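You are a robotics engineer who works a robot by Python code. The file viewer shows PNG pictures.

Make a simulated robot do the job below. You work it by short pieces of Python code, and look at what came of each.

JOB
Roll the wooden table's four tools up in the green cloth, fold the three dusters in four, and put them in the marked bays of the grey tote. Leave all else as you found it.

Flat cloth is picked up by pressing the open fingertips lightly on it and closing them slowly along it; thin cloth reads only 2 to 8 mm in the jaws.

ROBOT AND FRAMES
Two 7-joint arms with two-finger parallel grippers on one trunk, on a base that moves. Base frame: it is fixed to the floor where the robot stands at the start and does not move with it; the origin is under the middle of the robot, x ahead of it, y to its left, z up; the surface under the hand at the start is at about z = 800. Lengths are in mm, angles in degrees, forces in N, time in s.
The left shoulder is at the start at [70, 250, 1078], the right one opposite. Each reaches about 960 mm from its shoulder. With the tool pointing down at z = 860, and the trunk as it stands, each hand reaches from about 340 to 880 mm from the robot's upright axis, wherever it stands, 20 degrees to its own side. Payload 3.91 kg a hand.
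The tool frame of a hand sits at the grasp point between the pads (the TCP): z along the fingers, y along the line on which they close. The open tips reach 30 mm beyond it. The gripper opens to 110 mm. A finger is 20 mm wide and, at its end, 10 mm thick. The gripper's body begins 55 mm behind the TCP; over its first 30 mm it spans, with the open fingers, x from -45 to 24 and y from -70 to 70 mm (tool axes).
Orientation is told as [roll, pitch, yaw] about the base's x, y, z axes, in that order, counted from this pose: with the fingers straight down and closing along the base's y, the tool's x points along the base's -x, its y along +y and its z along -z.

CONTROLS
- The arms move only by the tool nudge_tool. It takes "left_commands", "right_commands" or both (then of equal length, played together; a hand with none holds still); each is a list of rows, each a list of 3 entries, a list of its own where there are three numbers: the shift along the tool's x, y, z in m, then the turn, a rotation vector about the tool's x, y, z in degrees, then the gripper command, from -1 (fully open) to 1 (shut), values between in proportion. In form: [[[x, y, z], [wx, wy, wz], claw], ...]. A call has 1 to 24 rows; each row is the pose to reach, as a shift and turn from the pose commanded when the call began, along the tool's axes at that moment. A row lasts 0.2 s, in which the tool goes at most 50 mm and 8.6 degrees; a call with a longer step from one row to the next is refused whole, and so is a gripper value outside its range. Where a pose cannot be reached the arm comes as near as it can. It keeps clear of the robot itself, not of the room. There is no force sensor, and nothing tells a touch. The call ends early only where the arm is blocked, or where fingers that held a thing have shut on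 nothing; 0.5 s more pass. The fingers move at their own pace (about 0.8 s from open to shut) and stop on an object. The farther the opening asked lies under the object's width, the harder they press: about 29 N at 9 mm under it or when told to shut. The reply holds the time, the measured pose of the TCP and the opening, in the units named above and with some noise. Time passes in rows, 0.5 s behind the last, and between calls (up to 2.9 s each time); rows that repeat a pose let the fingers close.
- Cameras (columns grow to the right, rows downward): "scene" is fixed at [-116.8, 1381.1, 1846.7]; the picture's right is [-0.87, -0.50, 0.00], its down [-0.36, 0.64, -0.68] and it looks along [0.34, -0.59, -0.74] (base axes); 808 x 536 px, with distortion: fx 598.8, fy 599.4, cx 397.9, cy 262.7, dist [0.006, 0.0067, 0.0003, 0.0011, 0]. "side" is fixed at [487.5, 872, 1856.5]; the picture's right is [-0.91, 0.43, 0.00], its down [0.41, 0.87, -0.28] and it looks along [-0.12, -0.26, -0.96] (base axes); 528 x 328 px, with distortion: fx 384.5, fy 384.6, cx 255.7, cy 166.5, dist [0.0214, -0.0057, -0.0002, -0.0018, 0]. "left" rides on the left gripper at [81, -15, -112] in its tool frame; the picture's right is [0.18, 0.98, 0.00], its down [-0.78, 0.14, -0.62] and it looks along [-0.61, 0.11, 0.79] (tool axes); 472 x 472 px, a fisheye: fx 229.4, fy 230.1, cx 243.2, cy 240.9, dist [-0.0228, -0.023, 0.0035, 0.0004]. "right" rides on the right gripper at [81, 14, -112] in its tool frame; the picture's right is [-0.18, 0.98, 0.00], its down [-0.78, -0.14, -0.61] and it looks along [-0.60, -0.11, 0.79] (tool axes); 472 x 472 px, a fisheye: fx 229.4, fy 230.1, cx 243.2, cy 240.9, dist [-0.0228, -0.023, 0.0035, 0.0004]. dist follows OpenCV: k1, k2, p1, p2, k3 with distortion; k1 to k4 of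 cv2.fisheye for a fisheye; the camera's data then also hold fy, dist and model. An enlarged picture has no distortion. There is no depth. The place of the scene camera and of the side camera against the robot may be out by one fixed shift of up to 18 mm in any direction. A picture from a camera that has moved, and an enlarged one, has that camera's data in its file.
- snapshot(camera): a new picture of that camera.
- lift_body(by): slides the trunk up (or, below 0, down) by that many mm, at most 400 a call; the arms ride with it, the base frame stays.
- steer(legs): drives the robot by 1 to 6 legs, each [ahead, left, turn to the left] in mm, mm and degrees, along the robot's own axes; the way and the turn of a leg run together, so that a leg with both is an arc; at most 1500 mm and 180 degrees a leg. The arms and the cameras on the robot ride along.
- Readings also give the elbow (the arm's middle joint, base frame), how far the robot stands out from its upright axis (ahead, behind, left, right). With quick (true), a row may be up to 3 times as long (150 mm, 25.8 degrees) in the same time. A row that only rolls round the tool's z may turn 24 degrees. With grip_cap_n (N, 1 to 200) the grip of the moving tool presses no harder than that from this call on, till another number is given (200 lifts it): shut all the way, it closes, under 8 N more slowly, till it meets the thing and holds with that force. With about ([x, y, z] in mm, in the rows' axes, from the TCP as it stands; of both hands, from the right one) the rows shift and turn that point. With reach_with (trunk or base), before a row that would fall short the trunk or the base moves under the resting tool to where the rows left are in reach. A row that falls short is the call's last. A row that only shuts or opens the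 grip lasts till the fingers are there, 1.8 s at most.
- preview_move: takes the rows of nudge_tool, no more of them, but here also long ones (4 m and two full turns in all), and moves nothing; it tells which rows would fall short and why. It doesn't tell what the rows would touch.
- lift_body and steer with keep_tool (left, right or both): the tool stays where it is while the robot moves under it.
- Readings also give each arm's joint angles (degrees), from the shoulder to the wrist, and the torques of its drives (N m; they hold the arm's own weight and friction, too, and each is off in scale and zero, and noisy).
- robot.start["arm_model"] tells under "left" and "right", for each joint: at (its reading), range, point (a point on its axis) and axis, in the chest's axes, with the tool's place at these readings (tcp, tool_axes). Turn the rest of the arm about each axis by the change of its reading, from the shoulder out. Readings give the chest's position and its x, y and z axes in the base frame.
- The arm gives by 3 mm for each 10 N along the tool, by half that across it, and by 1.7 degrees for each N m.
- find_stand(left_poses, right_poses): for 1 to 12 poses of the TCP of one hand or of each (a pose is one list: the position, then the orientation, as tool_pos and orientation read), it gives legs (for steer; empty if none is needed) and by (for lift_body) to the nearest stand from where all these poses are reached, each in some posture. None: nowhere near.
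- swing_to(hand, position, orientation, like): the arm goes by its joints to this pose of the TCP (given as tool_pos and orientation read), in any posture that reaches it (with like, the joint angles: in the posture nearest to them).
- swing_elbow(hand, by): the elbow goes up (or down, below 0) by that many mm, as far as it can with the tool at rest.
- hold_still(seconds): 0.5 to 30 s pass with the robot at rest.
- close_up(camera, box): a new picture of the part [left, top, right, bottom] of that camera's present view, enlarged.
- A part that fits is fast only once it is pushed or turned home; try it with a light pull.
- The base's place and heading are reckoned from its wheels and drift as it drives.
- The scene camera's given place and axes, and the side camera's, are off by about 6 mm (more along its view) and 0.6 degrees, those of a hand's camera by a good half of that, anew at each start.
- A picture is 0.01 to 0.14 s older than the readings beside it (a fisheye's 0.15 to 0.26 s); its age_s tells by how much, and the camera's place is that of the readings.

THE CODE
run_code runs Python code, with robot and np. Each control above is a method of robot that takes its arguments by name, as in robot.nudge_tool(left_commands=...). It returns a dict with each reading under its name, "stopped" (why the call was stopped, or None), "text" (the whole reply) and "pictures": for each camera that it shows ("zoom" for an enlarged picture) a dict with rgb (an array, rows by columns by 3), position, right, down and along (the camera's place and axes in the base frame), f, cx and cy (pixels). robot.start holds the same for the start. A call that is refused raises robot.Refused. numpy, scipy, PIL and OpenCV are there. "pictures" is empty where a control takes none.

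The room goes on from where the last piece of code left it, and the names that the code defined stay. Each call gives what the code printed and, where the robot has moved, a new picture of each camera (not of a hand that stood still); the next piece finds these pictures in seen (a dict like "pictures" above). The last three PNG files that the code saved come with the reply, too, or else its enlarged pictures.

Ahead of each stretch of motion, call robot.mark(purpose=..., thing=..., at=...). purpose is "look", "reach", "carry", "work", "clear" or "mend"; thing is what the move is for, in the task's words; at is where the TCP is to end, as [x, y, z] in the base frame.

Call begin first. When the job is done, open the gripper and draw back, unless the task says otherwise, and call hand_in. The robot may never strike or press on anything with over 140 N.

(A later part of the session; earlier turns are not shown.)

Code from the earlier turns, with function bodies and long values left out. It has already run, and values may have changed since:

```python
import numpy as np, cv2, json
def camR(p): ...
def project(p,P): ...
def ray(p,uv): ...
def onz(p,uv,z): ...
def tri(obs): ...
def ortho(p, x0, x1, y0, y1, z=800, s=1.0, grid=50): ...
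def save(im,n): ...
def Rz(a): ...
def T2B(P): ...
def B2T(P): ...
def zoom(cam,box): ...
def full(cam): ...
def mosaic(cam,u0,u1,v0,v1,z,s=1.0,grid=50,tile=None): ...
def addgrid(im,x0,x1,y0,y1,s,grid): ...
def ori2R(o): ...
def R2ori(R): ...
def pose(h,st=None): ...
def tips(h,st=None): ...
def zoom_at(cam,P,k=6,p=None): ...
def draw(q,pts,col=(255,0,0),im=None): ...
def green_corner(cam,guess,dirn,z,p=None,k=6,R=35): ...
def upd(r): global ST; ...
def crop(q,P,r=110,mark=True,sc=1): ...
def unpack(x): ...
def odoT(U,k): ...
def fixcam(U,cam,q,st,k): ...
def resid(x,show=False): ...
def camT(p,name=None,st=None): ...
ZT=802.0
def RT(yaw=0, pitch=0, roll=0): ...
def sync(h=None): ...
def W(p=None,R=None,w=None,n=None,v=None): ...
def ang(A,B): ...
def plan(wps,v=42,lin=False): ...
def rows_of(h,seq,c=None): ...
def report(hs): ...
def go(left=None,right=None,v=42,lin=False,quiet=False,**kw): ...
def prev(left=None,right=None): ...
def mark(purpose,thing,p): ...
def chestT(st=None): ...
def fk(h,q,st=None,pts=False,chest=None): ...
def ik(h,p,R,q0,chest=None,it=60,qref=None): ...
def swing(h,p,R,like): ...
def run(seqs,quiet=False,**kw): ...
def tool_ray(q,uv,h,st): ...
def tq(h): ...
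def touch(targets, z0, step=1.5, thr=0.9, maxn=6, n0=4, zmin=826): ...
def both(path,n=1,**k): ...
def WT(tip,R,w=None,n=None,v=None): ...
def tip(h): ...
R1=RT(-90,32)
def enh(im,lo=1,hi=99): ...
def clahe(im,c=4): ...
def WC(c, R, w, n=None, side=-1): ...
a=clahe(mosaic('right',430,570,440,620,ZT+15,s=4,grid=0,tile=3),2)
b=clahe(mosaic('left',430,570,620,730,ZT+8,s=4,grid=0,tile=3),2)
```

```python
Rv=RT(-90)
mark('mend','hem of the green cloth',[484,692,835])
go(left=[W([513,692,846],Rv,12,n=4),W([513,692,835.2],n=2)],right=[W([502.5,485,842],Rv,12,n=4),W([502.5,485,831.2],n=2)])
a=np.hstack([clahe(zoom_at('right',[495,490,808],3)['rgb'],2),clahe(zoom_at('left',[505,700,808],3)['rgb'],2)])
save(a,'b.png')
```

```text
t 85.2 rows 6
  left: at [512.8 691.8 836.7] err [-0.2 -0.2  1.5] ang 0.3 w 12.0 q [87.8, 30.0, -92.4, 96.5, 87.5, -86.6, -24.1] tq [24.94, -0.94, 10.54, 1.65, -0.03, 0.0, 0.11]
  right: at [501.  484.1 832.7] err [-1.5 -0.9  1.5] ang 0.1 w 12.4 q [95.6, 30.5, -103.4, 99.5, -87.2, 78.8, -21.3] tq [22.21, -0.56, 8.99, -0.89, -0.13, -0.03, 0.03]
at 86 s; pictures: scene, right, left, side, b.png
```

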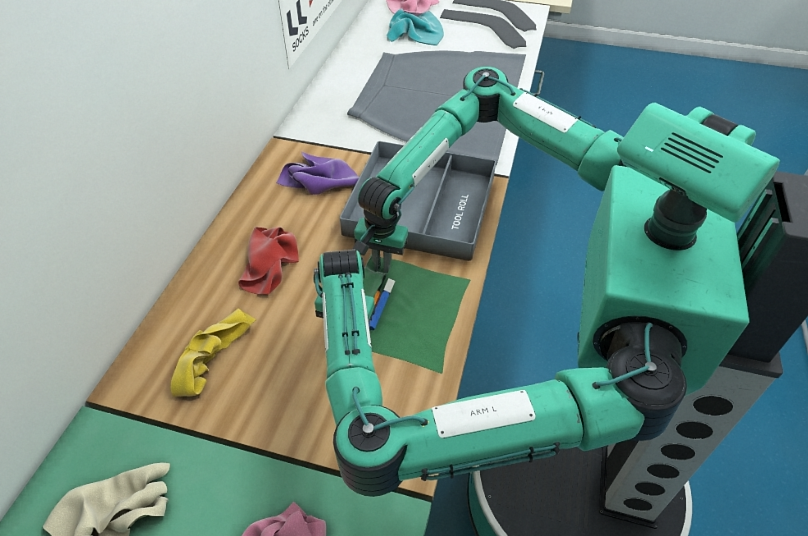

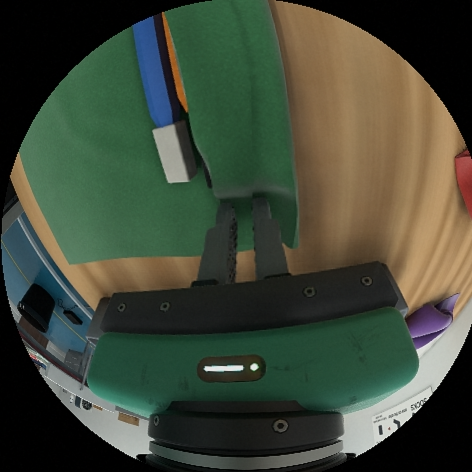

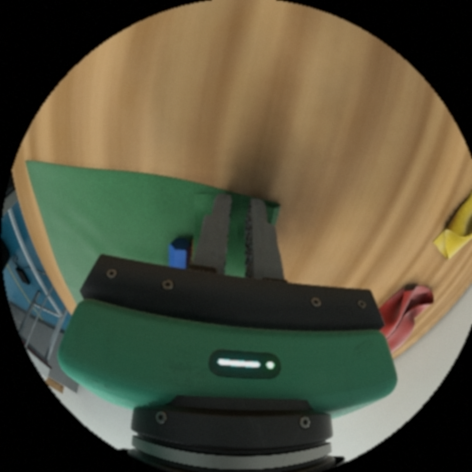

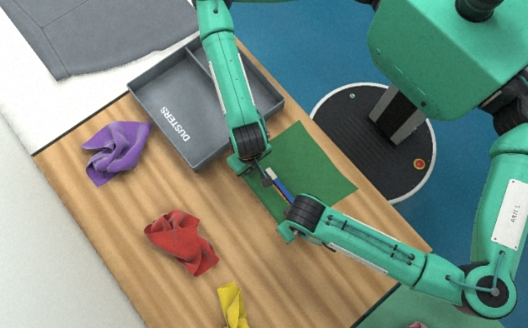

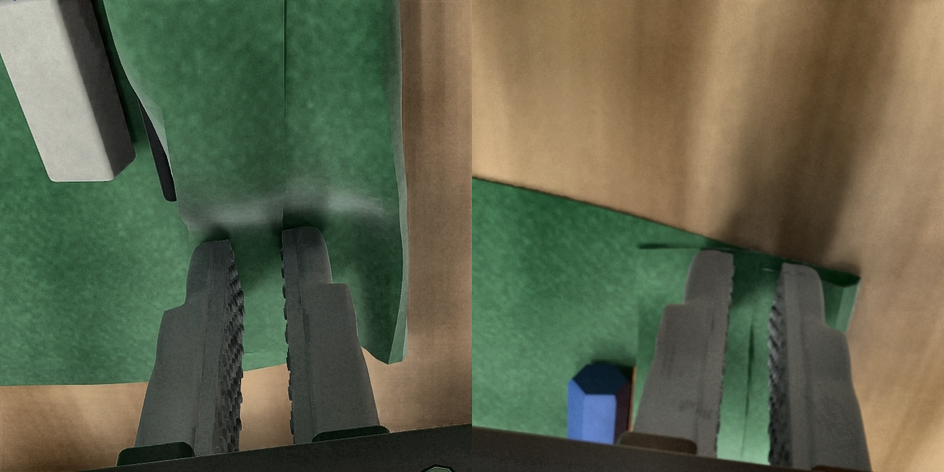

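```python
go(left=[W([498,692,835.2],w=42,n=4)],right=[W([487.5,485,831.2],w=42,n=4)],lin=True)
a=np.hstack([clahe(zoom_at('right',[490,500,808],2.5)['rgb'],2),clahe(zoom_at('left',[500,700,808],2.5)['rgb'],2)])
save(a,'b.png')
a=clahe(mosaic('side',430,570,440,730,ZT+15,s=3,grid=0)); save(addgrid(a,430,570,440,730,3,20),'m_l.png')
```

```text
t 87.7 rows 4
  left: at [498.  692.2 836.3] err [0.  0.2 1.1] ang 0.2 w 41.4 q [87.9, 31.0, -93.0, 99.4, 87.5, -86.0, -22.0] tq [23.51, 0.24, 10.83, 1.66, 0.21, -0.28, -0.01]
  right: at [487.  483.9 832.2] err [-0.5 -1.1  1. ] ang 0.2 w 42.0 q [95.5, 31.3, -103.5, 102.3, -88.0, 78.4, -19.3] tq [21.93, -1.13, 7.95, -0.55, 0.17, 0.21, 0.05]
at 88 s; pictures: scene, right, left, side, b.png, m_l.png
```

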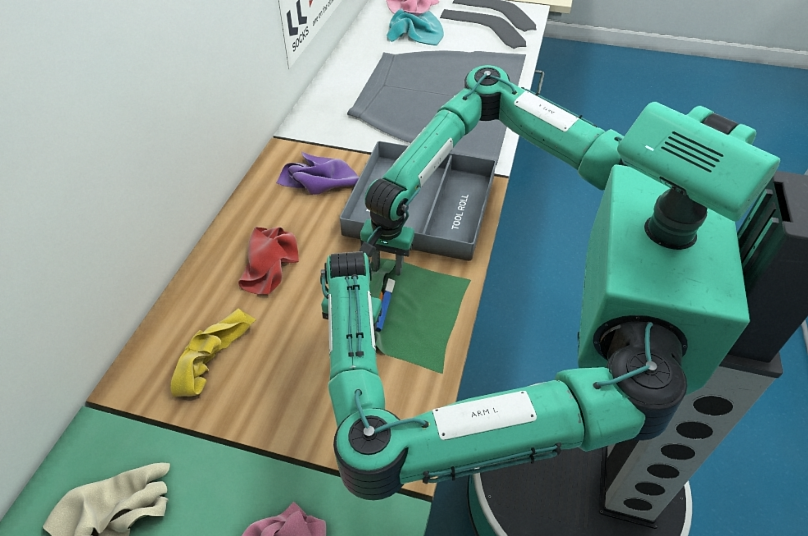

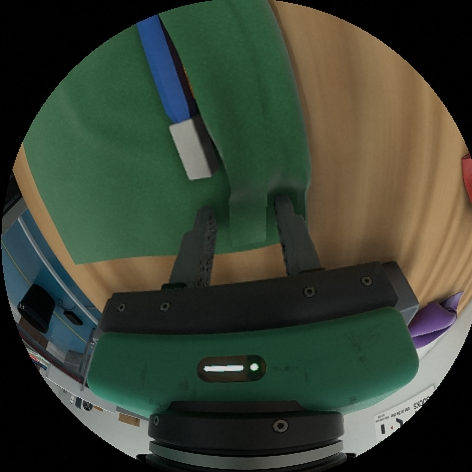

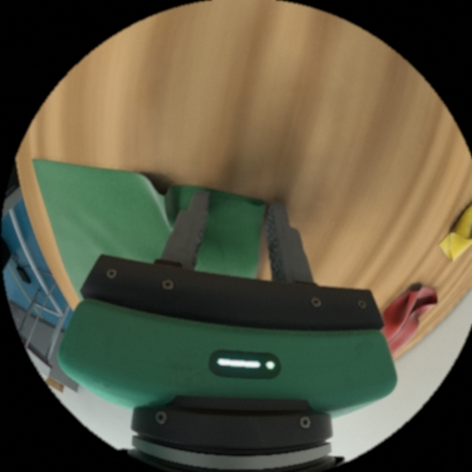

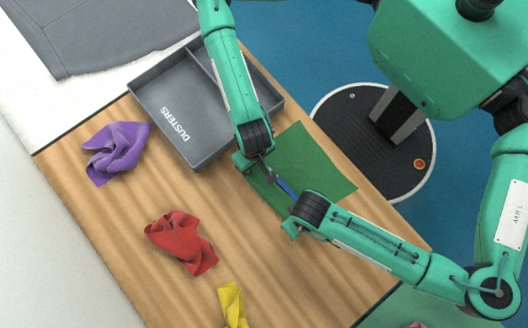

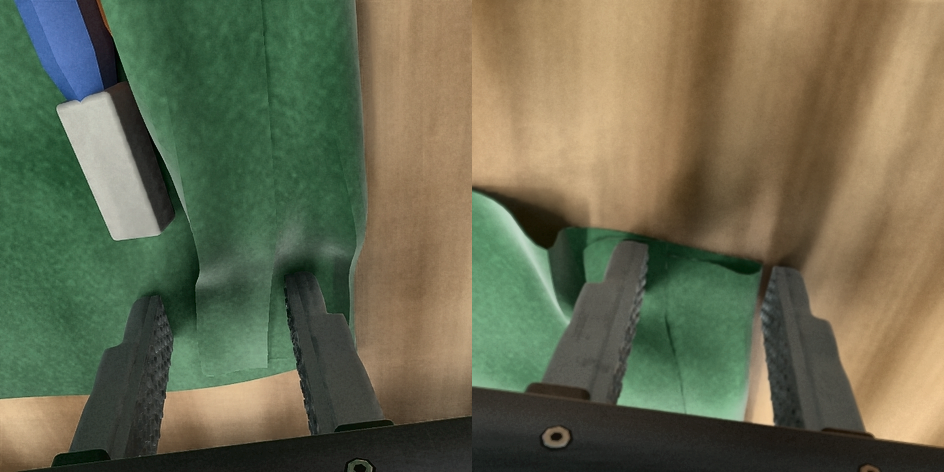

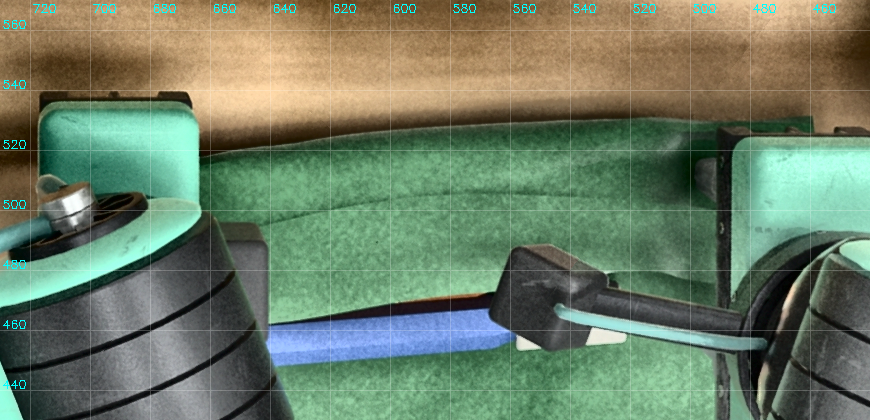

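```python
mark('mend','hem of the green cloth',[513,690,850])
go(left=[W([522,692,835.2],n=5),W([517,690,852],None,14,n=2)],right=[W(n=5),W([503,487,849],None,14,n=2)])
a=clahe(mosaic('right',430,570,440,600,ZT+5,s=4,grid=0,tile=3),2); b=clahe(mosaic('left',430,570,640,740,ZT+5,s=4,grid=0,tile=3),2); save(np.hstack([addgrid(b,430,570,640,740,4,20),addgrid(a,430,570,440,600,4,20)]),'b.png')
a=clahe(mosaic('side',280,570,440,730,ZT+15,s=2.5,grid=0),2); save(addgrid(a,280,570,440,730,2.5,20),'m_l.png')
```

```text
t 89.6 rows 7
  left: at [517.1 690.2 852.8] err [0.1 0.2 0.8] ang 0.2 w 14.3 q [88.9, 29.6, -91.8, 96.0, 88.4, -87.6, -24.2] tq [26.28, -1.1, 11.8, 1.72, 0.05, -0.06, 0.09]
  right: at [502.8 485.7 849.6] err [-0.2 -1.3  0.6] ang 0.2 w 14.1 q [96.5, 30.4, -102.3, 99.4, -86.1, 80.1, -21.7] tq [24.68, -0.92, 9.46, -0.8, -0.16, 0.02, 0.11]
at 90 s; pictures: scene, right, left, side, b.png, m_l.png
```

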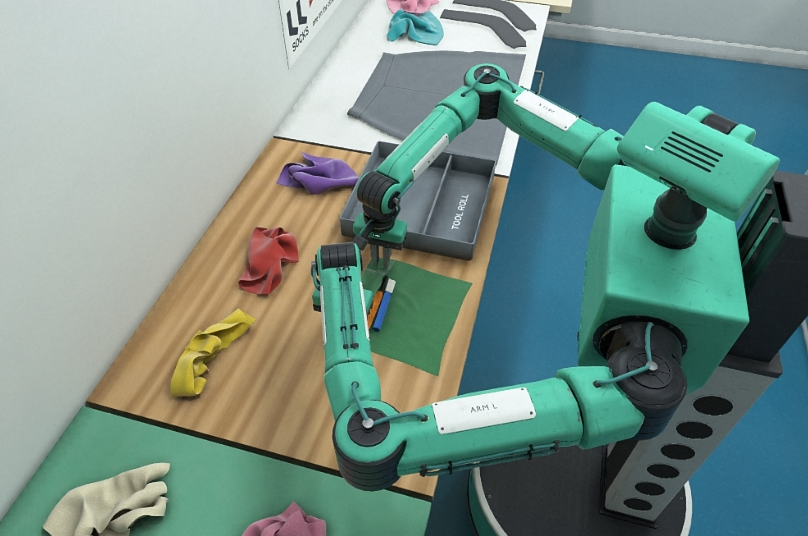

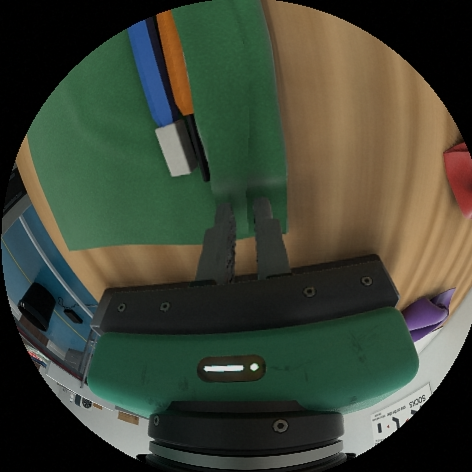

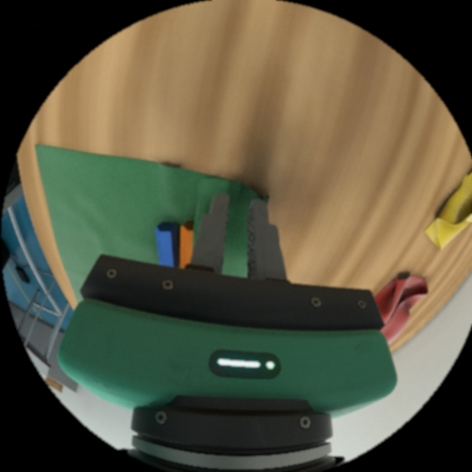

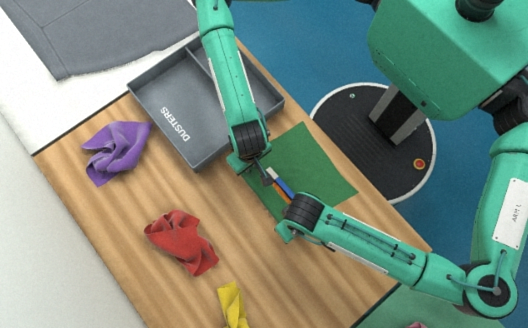

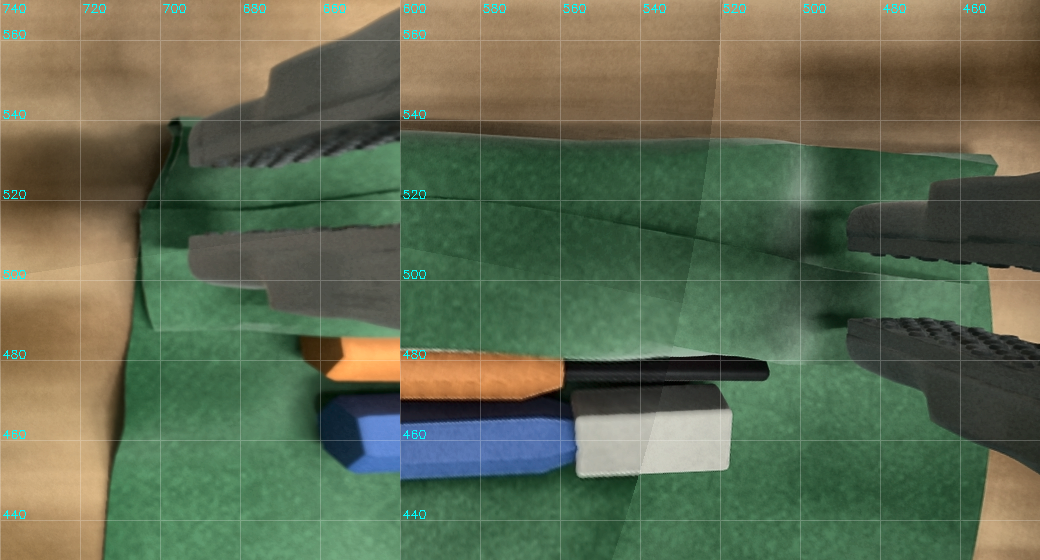

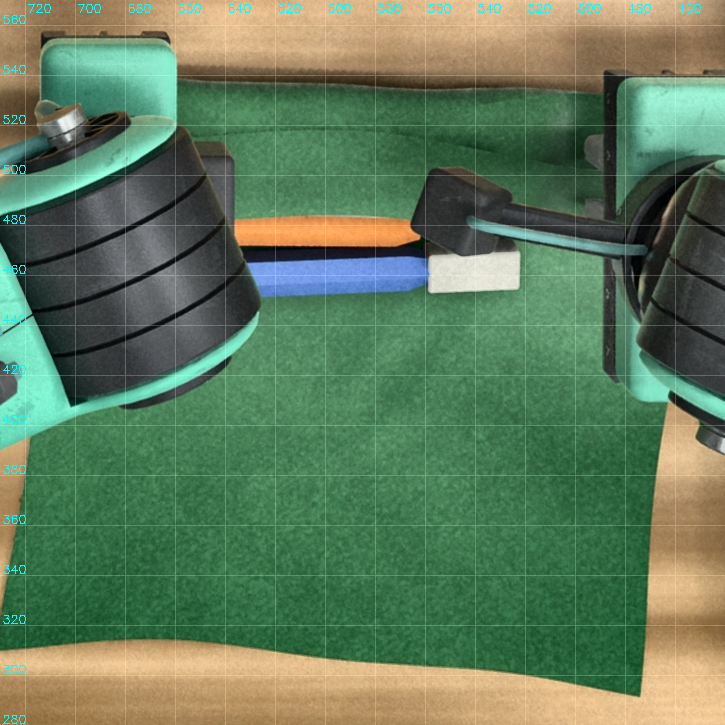

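```python
mark('mend','hem of the green cloth',[503,687,833])
Ra=RT(-90,-1.6); Rb=RT(-90,-0.7)
go(left=[WT([517,687,810],Ra,12,n=1),WT([517,687,802.6],Ra,12,n=2)],right=[WT([505,488,806],Ra,12,n=1),WT([505,488,798.6],Ra,12,n=2)])
a=np.hstack([clahe(zoom_at('right',[495,500,808],3)['rgb'],2),clahe(zoom_at('left',[505,700,808],3)['rgb'],2)])
go(left=[WT([508,687,802.6],Rb,30,n=3)],right=[WT([496,488,798.6],Rb,30,n=3)],lin=True)
b=np.hstack([clahe(zoom_at('right',[495,500,808],3)['rgb'],2),clahe(zoom_at('left',[505,700,808],3)['rgb'],2)])
save(np.vstack([a,b]),'b.png')
```

```text
t 91.0 rows 3
  left: at [517.6 686.9 836.3] err [-0.2 -0.1  3.7] ang 0.3 w 11.3 q [87.3, 28.7, -92.2, 94.2, 88.4, -87.3, -25.0] tq [21.13, 0.37, 8.16, 2.2, 0.08, -0.16, 0.0]
  right: at [504.8 487.4 832.4] err [-1.  -0.6  3.8] ang 0.3 w 11.1 q [94.7, 29.7, -102.7, 97.5, -86.0, 79.5, -22.8] tq [20.73, -1.04, 7.4, -0.8, 0.02, 0.19, 0.02]
t 93.4 rows 3
  left: at [508.9 687.  836.3] err [ 0.5 -0.   3.7] ang 0.2 w 29.6 q [88.0, 29.5, -93.1, 96.6, 88.3, -86.2, -23.4] tq [21.68, -0.84, 8.76, 1.98, 0.35, 0.02, -0.02]
  right: at [495.7 487.3 832.3] err [-0.7 -0.7  3.7] ang 0.5 w 30.2 q [94.9, 30.5, -102.9, 100.1, -87.3, 78.8, -20.5] tq [20.31, -0.45, 6.42, 0.17, 0.28, 0.2, 0.08]
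at 95 s; pictures: scene, right, left, side, b.png
```

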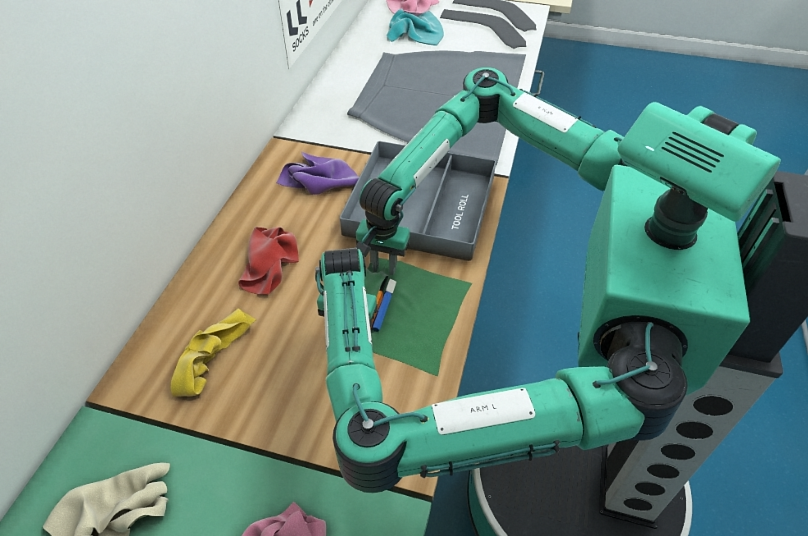

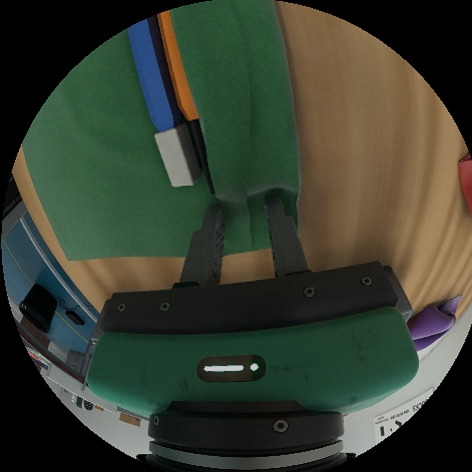

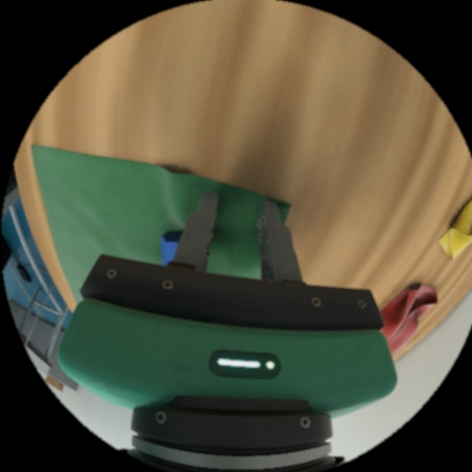

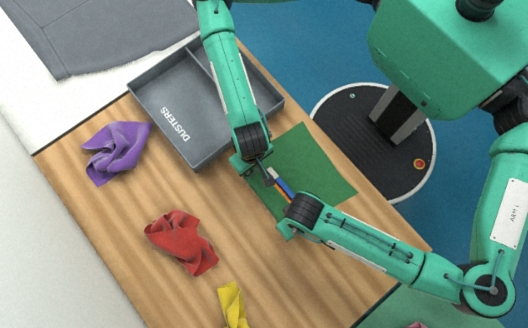

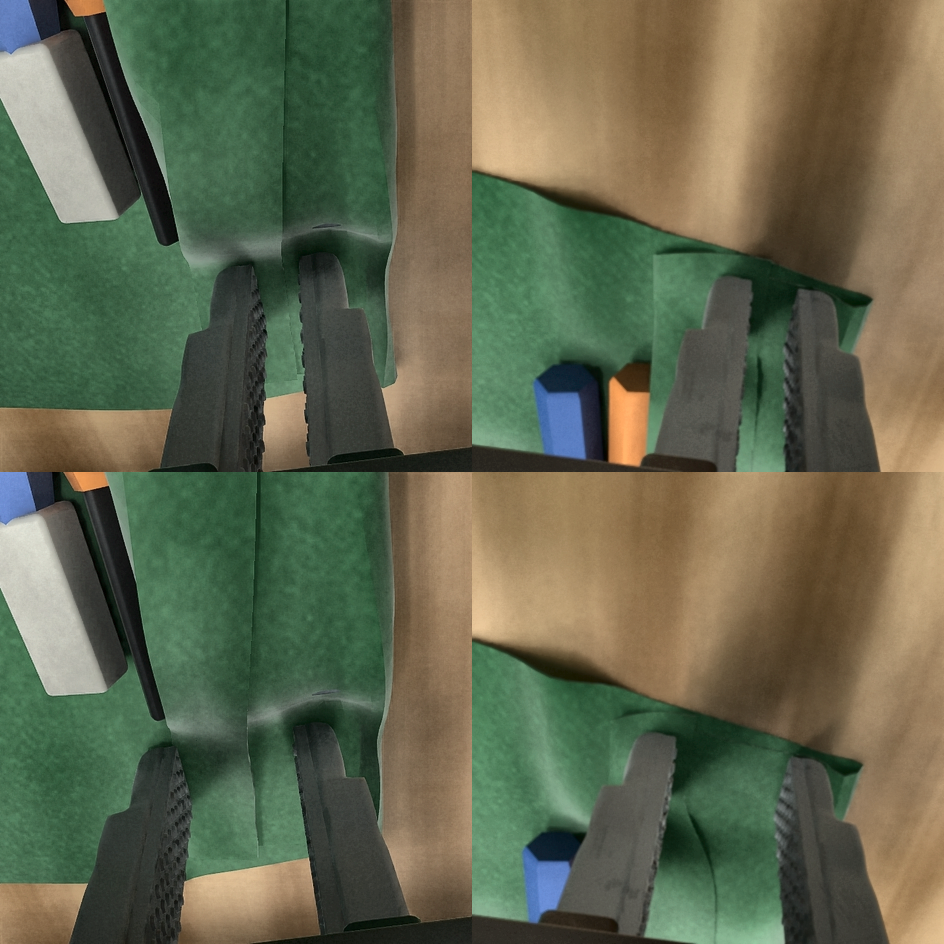

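```python
Rc=RT(-90,-5); Rd=RT(-90,-0.2)
go(right=[WT([496,488,800],Rc,30,n=1),WT([504.5,488,799.5],Rc,13,n=2),WT([504.5,488,798.4],Rd,13,n=1)],lin=True,quiet=True)
go(left=[WT([496,687,802.6],RT(-90,-0.5),54,n=4)],right=[WT([492,488,798.4],RT(-90,-0.1),38,n=4)],lin=True)
b=np.hstack([clahe(zoom_at('right',[490,500,808],2.5)['rgb'],2),clahe(zoom_at('left',[495,700,808],2.5)['rgb'],2)])
save(b,'b.png')
a=clahe(mosaic('side',400,570,440,730,ZT+15,s=3,grid=0),3); save(addgrid(a,400,570,440,730,3,20),'m_l.png')
```

```text
t 98.4 rows 4
  left: at [496.8 687.1 836.1] err [0.5 0.1 3.5] ang 0.2 w 53.8 q [87.9, 30.3, -93.0, 99.1, 87.8, -86.1, -21.7] tq [21.18, -0.46, 9.31, 1.92, 0.42, -0.16, 0.07]
  right: at [492.  487.8 832.2] err [-0.  -0.2  3.8] ang 0.3 w 37.6 q [94.9, 30.7, -102.7, 101.0, -87.9, 78.8, -19.8] tq [19.99, -0.9, 6.99, 0.1, 0.19, 0.07, 0.12]
at 101 s; pictures: scene, right, left, side, b.png, m_l.png
```

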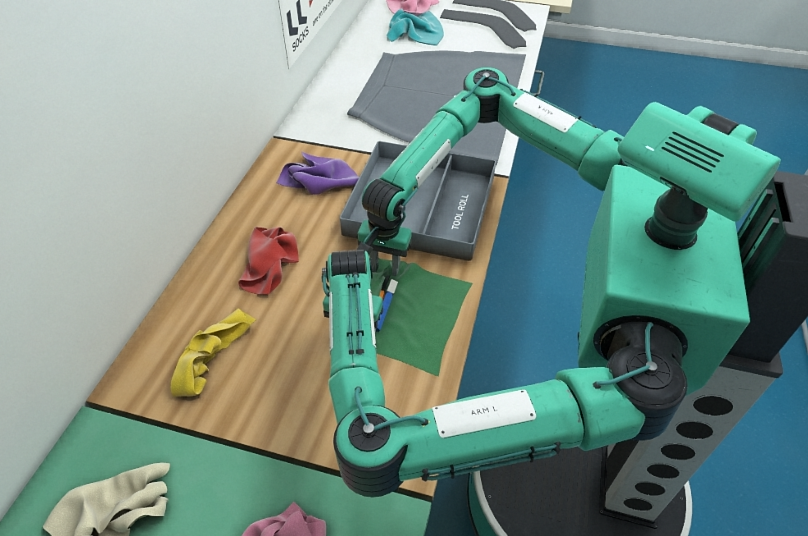

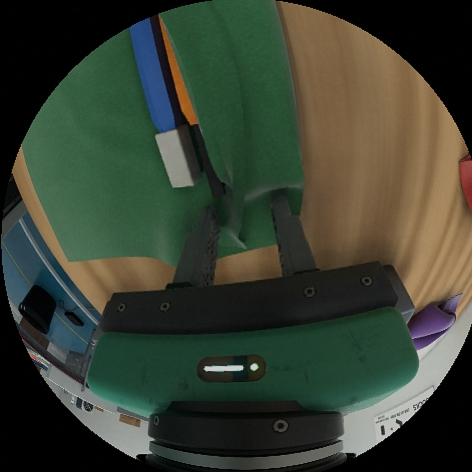

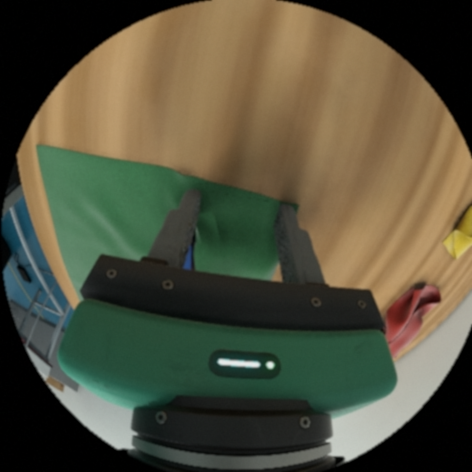

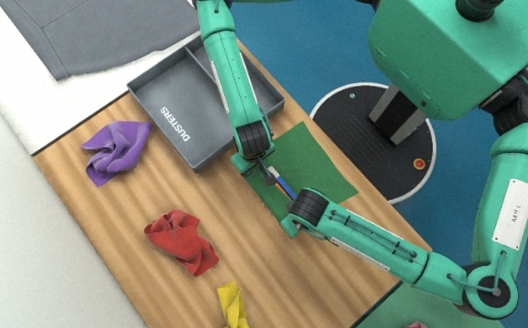

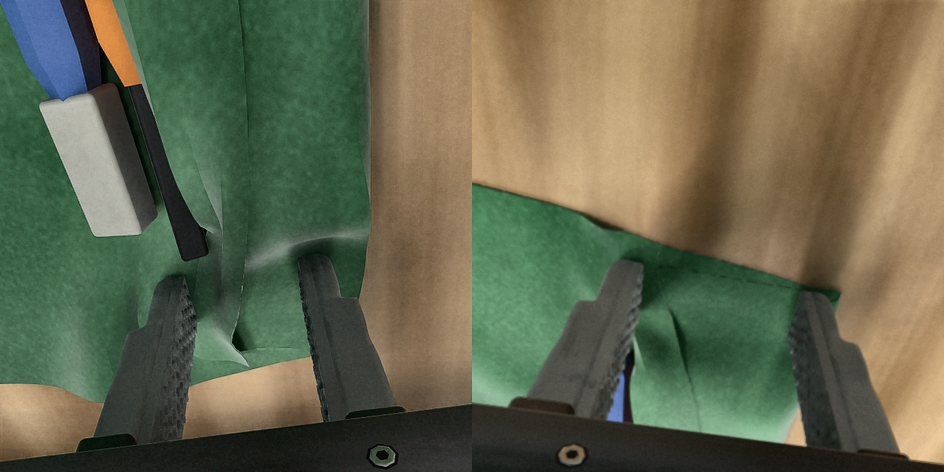

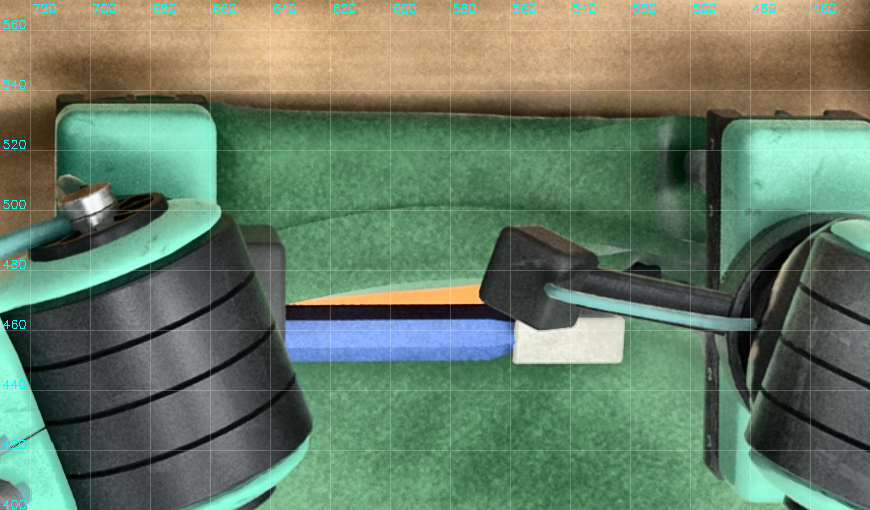

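```python
mark('clear','green cloth',[470,700,900])
go(left=[W([496,687,850],Rv,None,n=1),W([470,705,905],n=2)],right=[W([492,488,846],Rv,None,n=1),W([468,465,900],n=2)])
a=clahe(mosaic('side',400,570,440,730,ZT+15,s=4,grid=0),3); save(addgrid(a,400,570,440,730,4,20),'m_l.png')
b=np.hstack([clahe(zoom_at('right',[490,510,812],4)['rgb'],2),clahe(zoom_at('left',[490,670,812],4)['rgb'],2)]); save(b,'b.png')
save(clahe(zoom_at('scene',[490,580,812],6)['rgb'],2),'a.png')
```

```text
t 102.6 rows 3
  left: at [468.9 704.5 905.6] err [-1.1 -0.5  0.6] ang 0.1 w 54.0 q [93.2, 34.4, -89.2, 105.9, 93.0, -91.6, -19.0] tq [25.03, -1.17, 11.97, 1.03, 0.11, -0.1, 0.08]
  right: at [466.9 463.8 901. ] err [-1.1 -1.2  1. ] ang 0.3 w 38.0 q [101.7, 35.6, -100.6, 107.3, -82.0, 83.5, -19.0] tq [22.73, -0.78, 9.82, -0.91, -0.03, 0.07, 0.06]
at 103 s; pictures: scene, right, left, side, m_l.png, b.png, a.png
```

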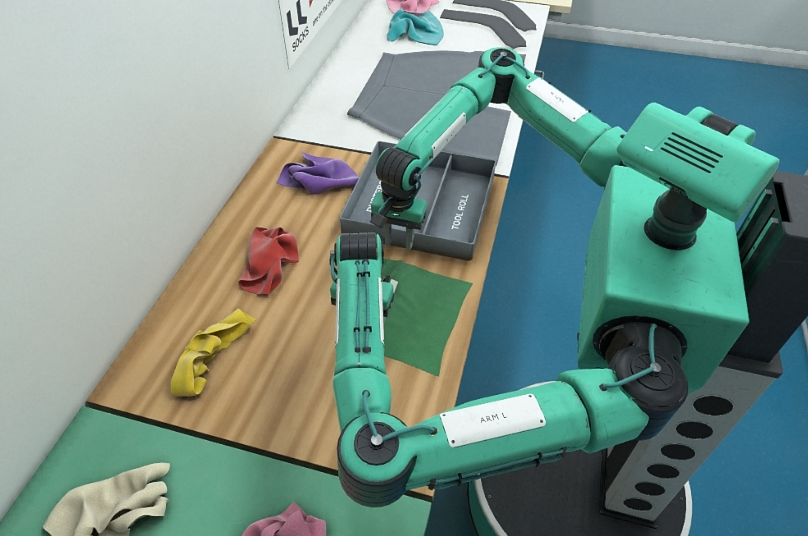

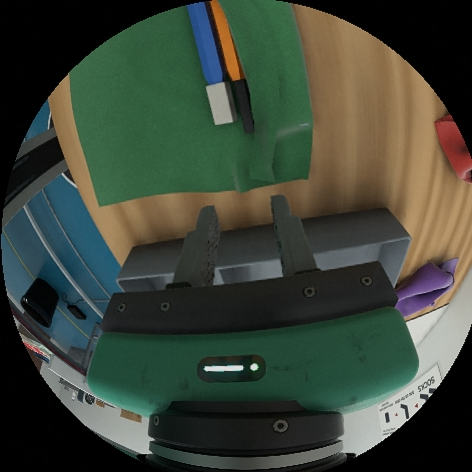

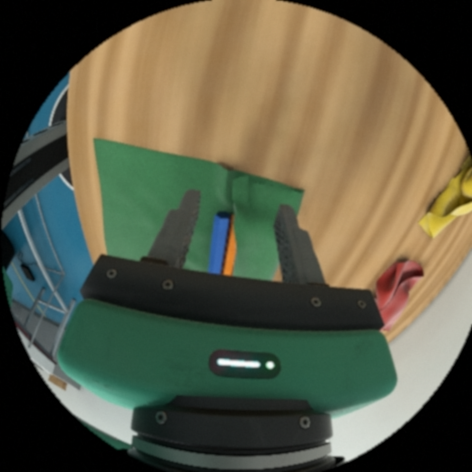

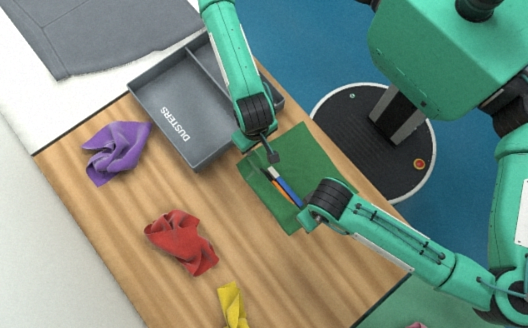

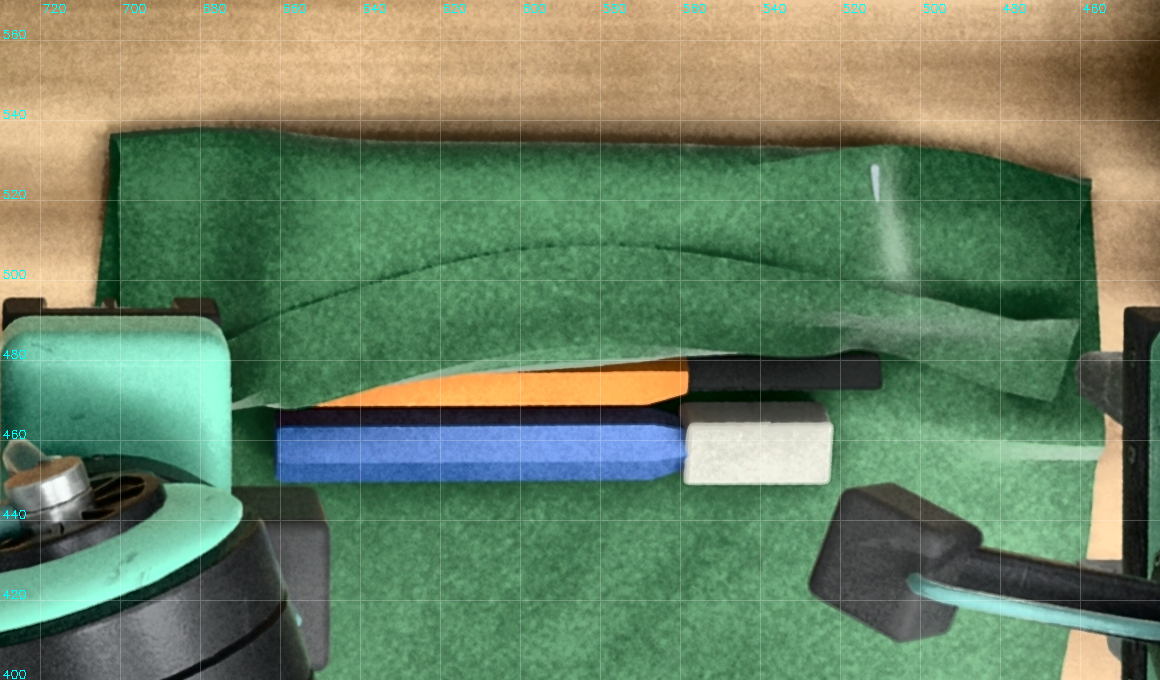

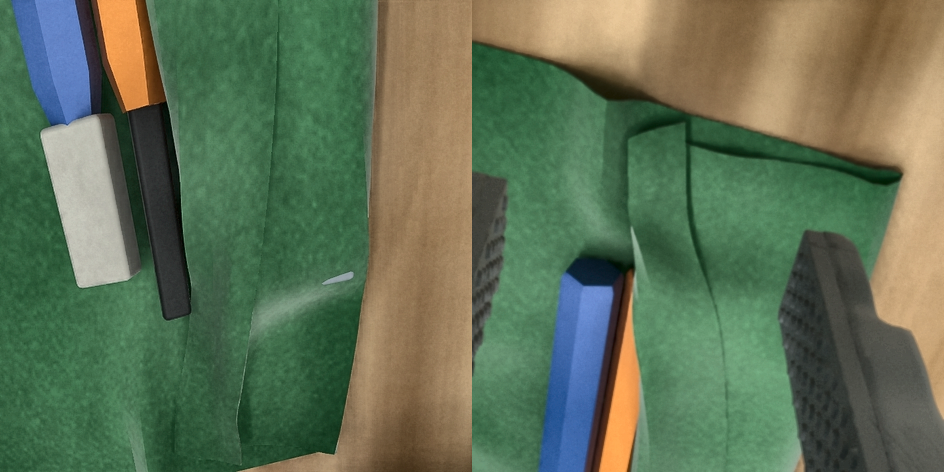

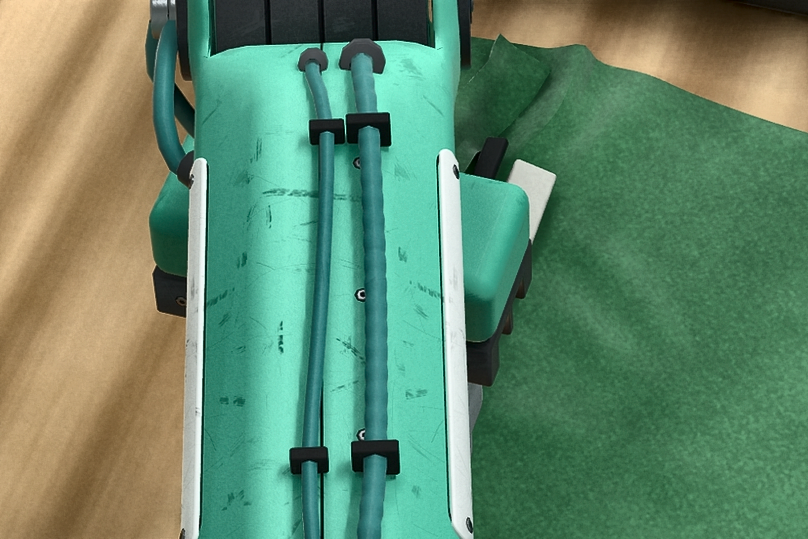

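```python
qs=[zoom_at('side',[480,480,812],6),zoom_at('right',[480,480,812],6),zoom_at('scene',[480,480,812],6),zoom_at('left',[480,685,812],6)]
def sheet(qs,name,c=2,size=520):
    ims=[]; 
    for q in qs:
        im=clahe(q['rgb'],c) if c else q['rgb']; ims.append(im)
    H=max(i.shape[0] for i in ims); offs=np.cumsum([0]+[i.shape[1] for i in ims])
    save(np.hstack([np.pad(i,((0,H-i.shape[0]),(0,0),(0,0))) for i in ims]),name); print(name,'offsets',offs[:-1]); return offs
sheet(qs[:2],'a.png'); sheet(qs[2:],'b.png')
a=clahe(mosaic('left',440,550,640,720,ZT+8,s=6,grid=0,tile=6),2); b=clahe(mosaic('right',440,550,440,540,ZT+8,s=6,grid=0,tile=6),2); save(np.hstack([addgrid(a,440,550,640,720,6,10),addgrid(b,440,550,440,540,6,10)]),'m_l.png')
```

```text
a.png offsets [  0 528]
b.png offsets [  0 808]
at 103 s; pictures: a.png, b.png, m_l.png
```

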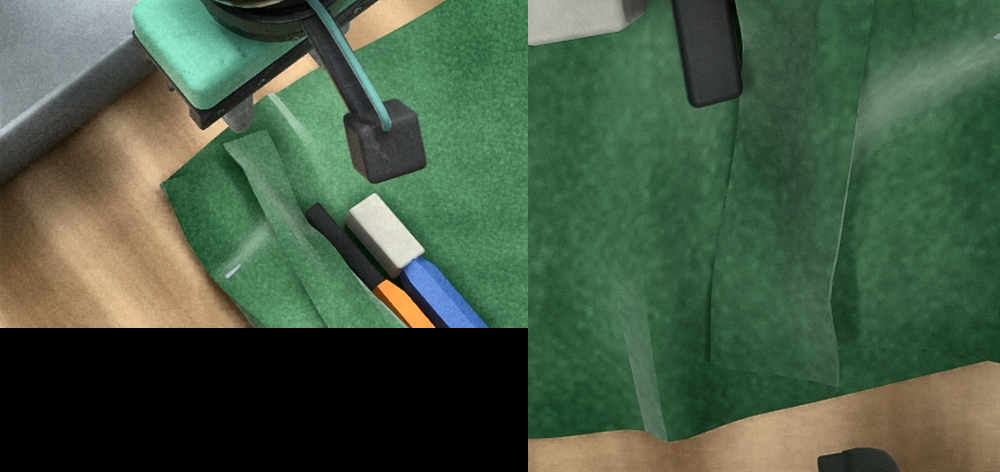

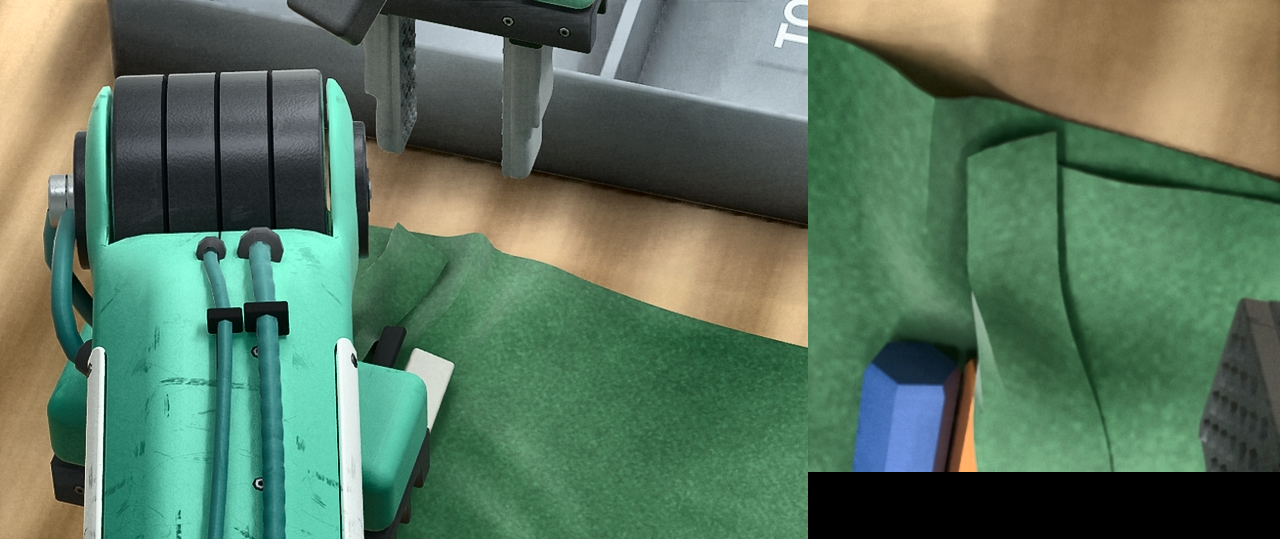

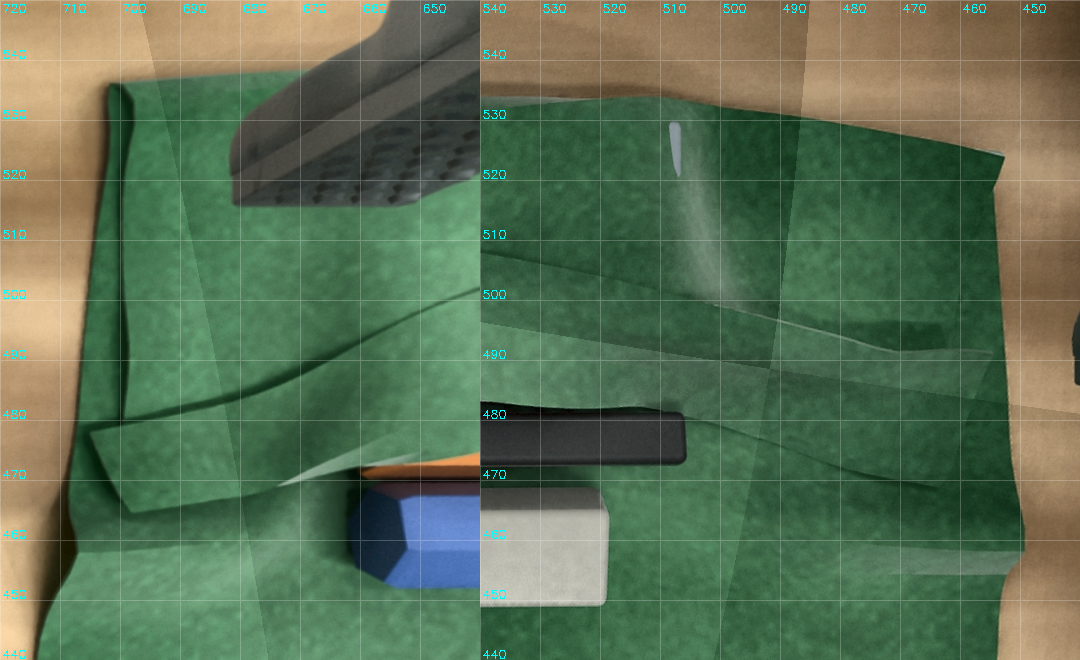

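```python
print(tri([(qs[0],(224,143)),(qs[1],(838-528,386)),(qs[2],(399,224))]))
print(tri([(qs[0],(265,131)),(qs[1],(712-528,360)),(qs[2],(446,251))]))
print(tri([(qs[0],(270,95)),(qs[1],(668-528,441)),(qs[2],(478,233))]))
print(tri([(qs[0],(162,184)),(qs[1],(990-528,361))]))
q=zoom_at('side',[480,690,812],6); q2=zoom_at('scene',[480,700,812],6); sheet([q,q2],'a.png')
```

```text
(array([489.85, 459.32, 816.73]), [1.2102132108038661, 2.008811989271679, 1.1084192420410646])
(array([469.23, 465.55, 812.45]), [0.7473244167195282, 0.8926642982194969, 0.23860688403121638])
(array([458.32, 454.18, 815.85]), [1.4087491984216576, 2.041261280809467, 1.6454638816065785])
(array([521.04, 452.69, 803.34]), [1.5843258499352717, 1.584325849935254])
a.png offsets [  0 528]
at 103 s; pictures: a.png
```

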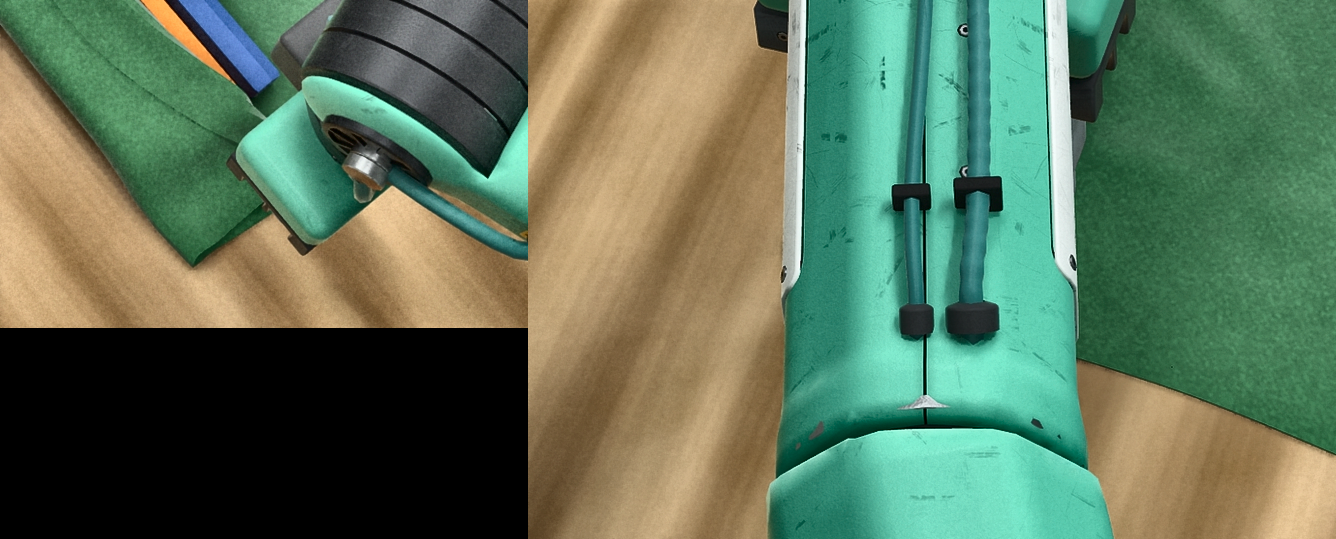

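```python
def WE(e,R,w,n=None,side=1):
    # e: inner tip edge of the finger on the +y (side=1) or -y side of the tool
    return WT(np.array(e,float)-side*(w/2)*R[:,1],R,w,n)
R2=RT(-90,-35)
QL0=qs[3]
mark('mend','hem of the green cloth',WE([486,692,813],R2,30)['p'])
go(left=[WE([492,694,835],RT(-90,-28),32),WE([490,692,820],R2,30,2)],right=[WE([503,473,831],RT(-90,-28),32),WE([501,473,816],R2,30,2)])
ql=zoom_at('left',[478,695,812],6); qr=zoom_at('right',[485,470,812],6); sheet([ql,qr],'a.png')
qs2=[zoom_at('side',[480,690,812],6),zoom_at('scene',[480,700,812],6)]; sheet(qs2,'b.png')
```

```text
t 105.3 rows 6
  left: at [494.6 692.6 852.8] err [-0.3  0.6 -0.4] ang 0.3 w 29.0 q [86.7, 22.7, -93.1, 76.1, 116.4, -105.7, -34.5] tq [29.31, -0.97, 11.12, 1.06, 0.63, -0.32, 0.24]
  right: at [504.8 472.2 849.5] err [-1.1 -0.8  0.3] ang 0.3 w 29.0 q [90.9, 23.5, -100.5, 74.9, -59.2, 102.2, -37.4] tq [26.66, -0.89, 8.91, -0.64, 0.36, 0.42, 0.02]
a.png offsets [  0 472]
b.png offsets [  0 528]
at 105 s; pictures: scene, right, left, side, a.png, b.png
```

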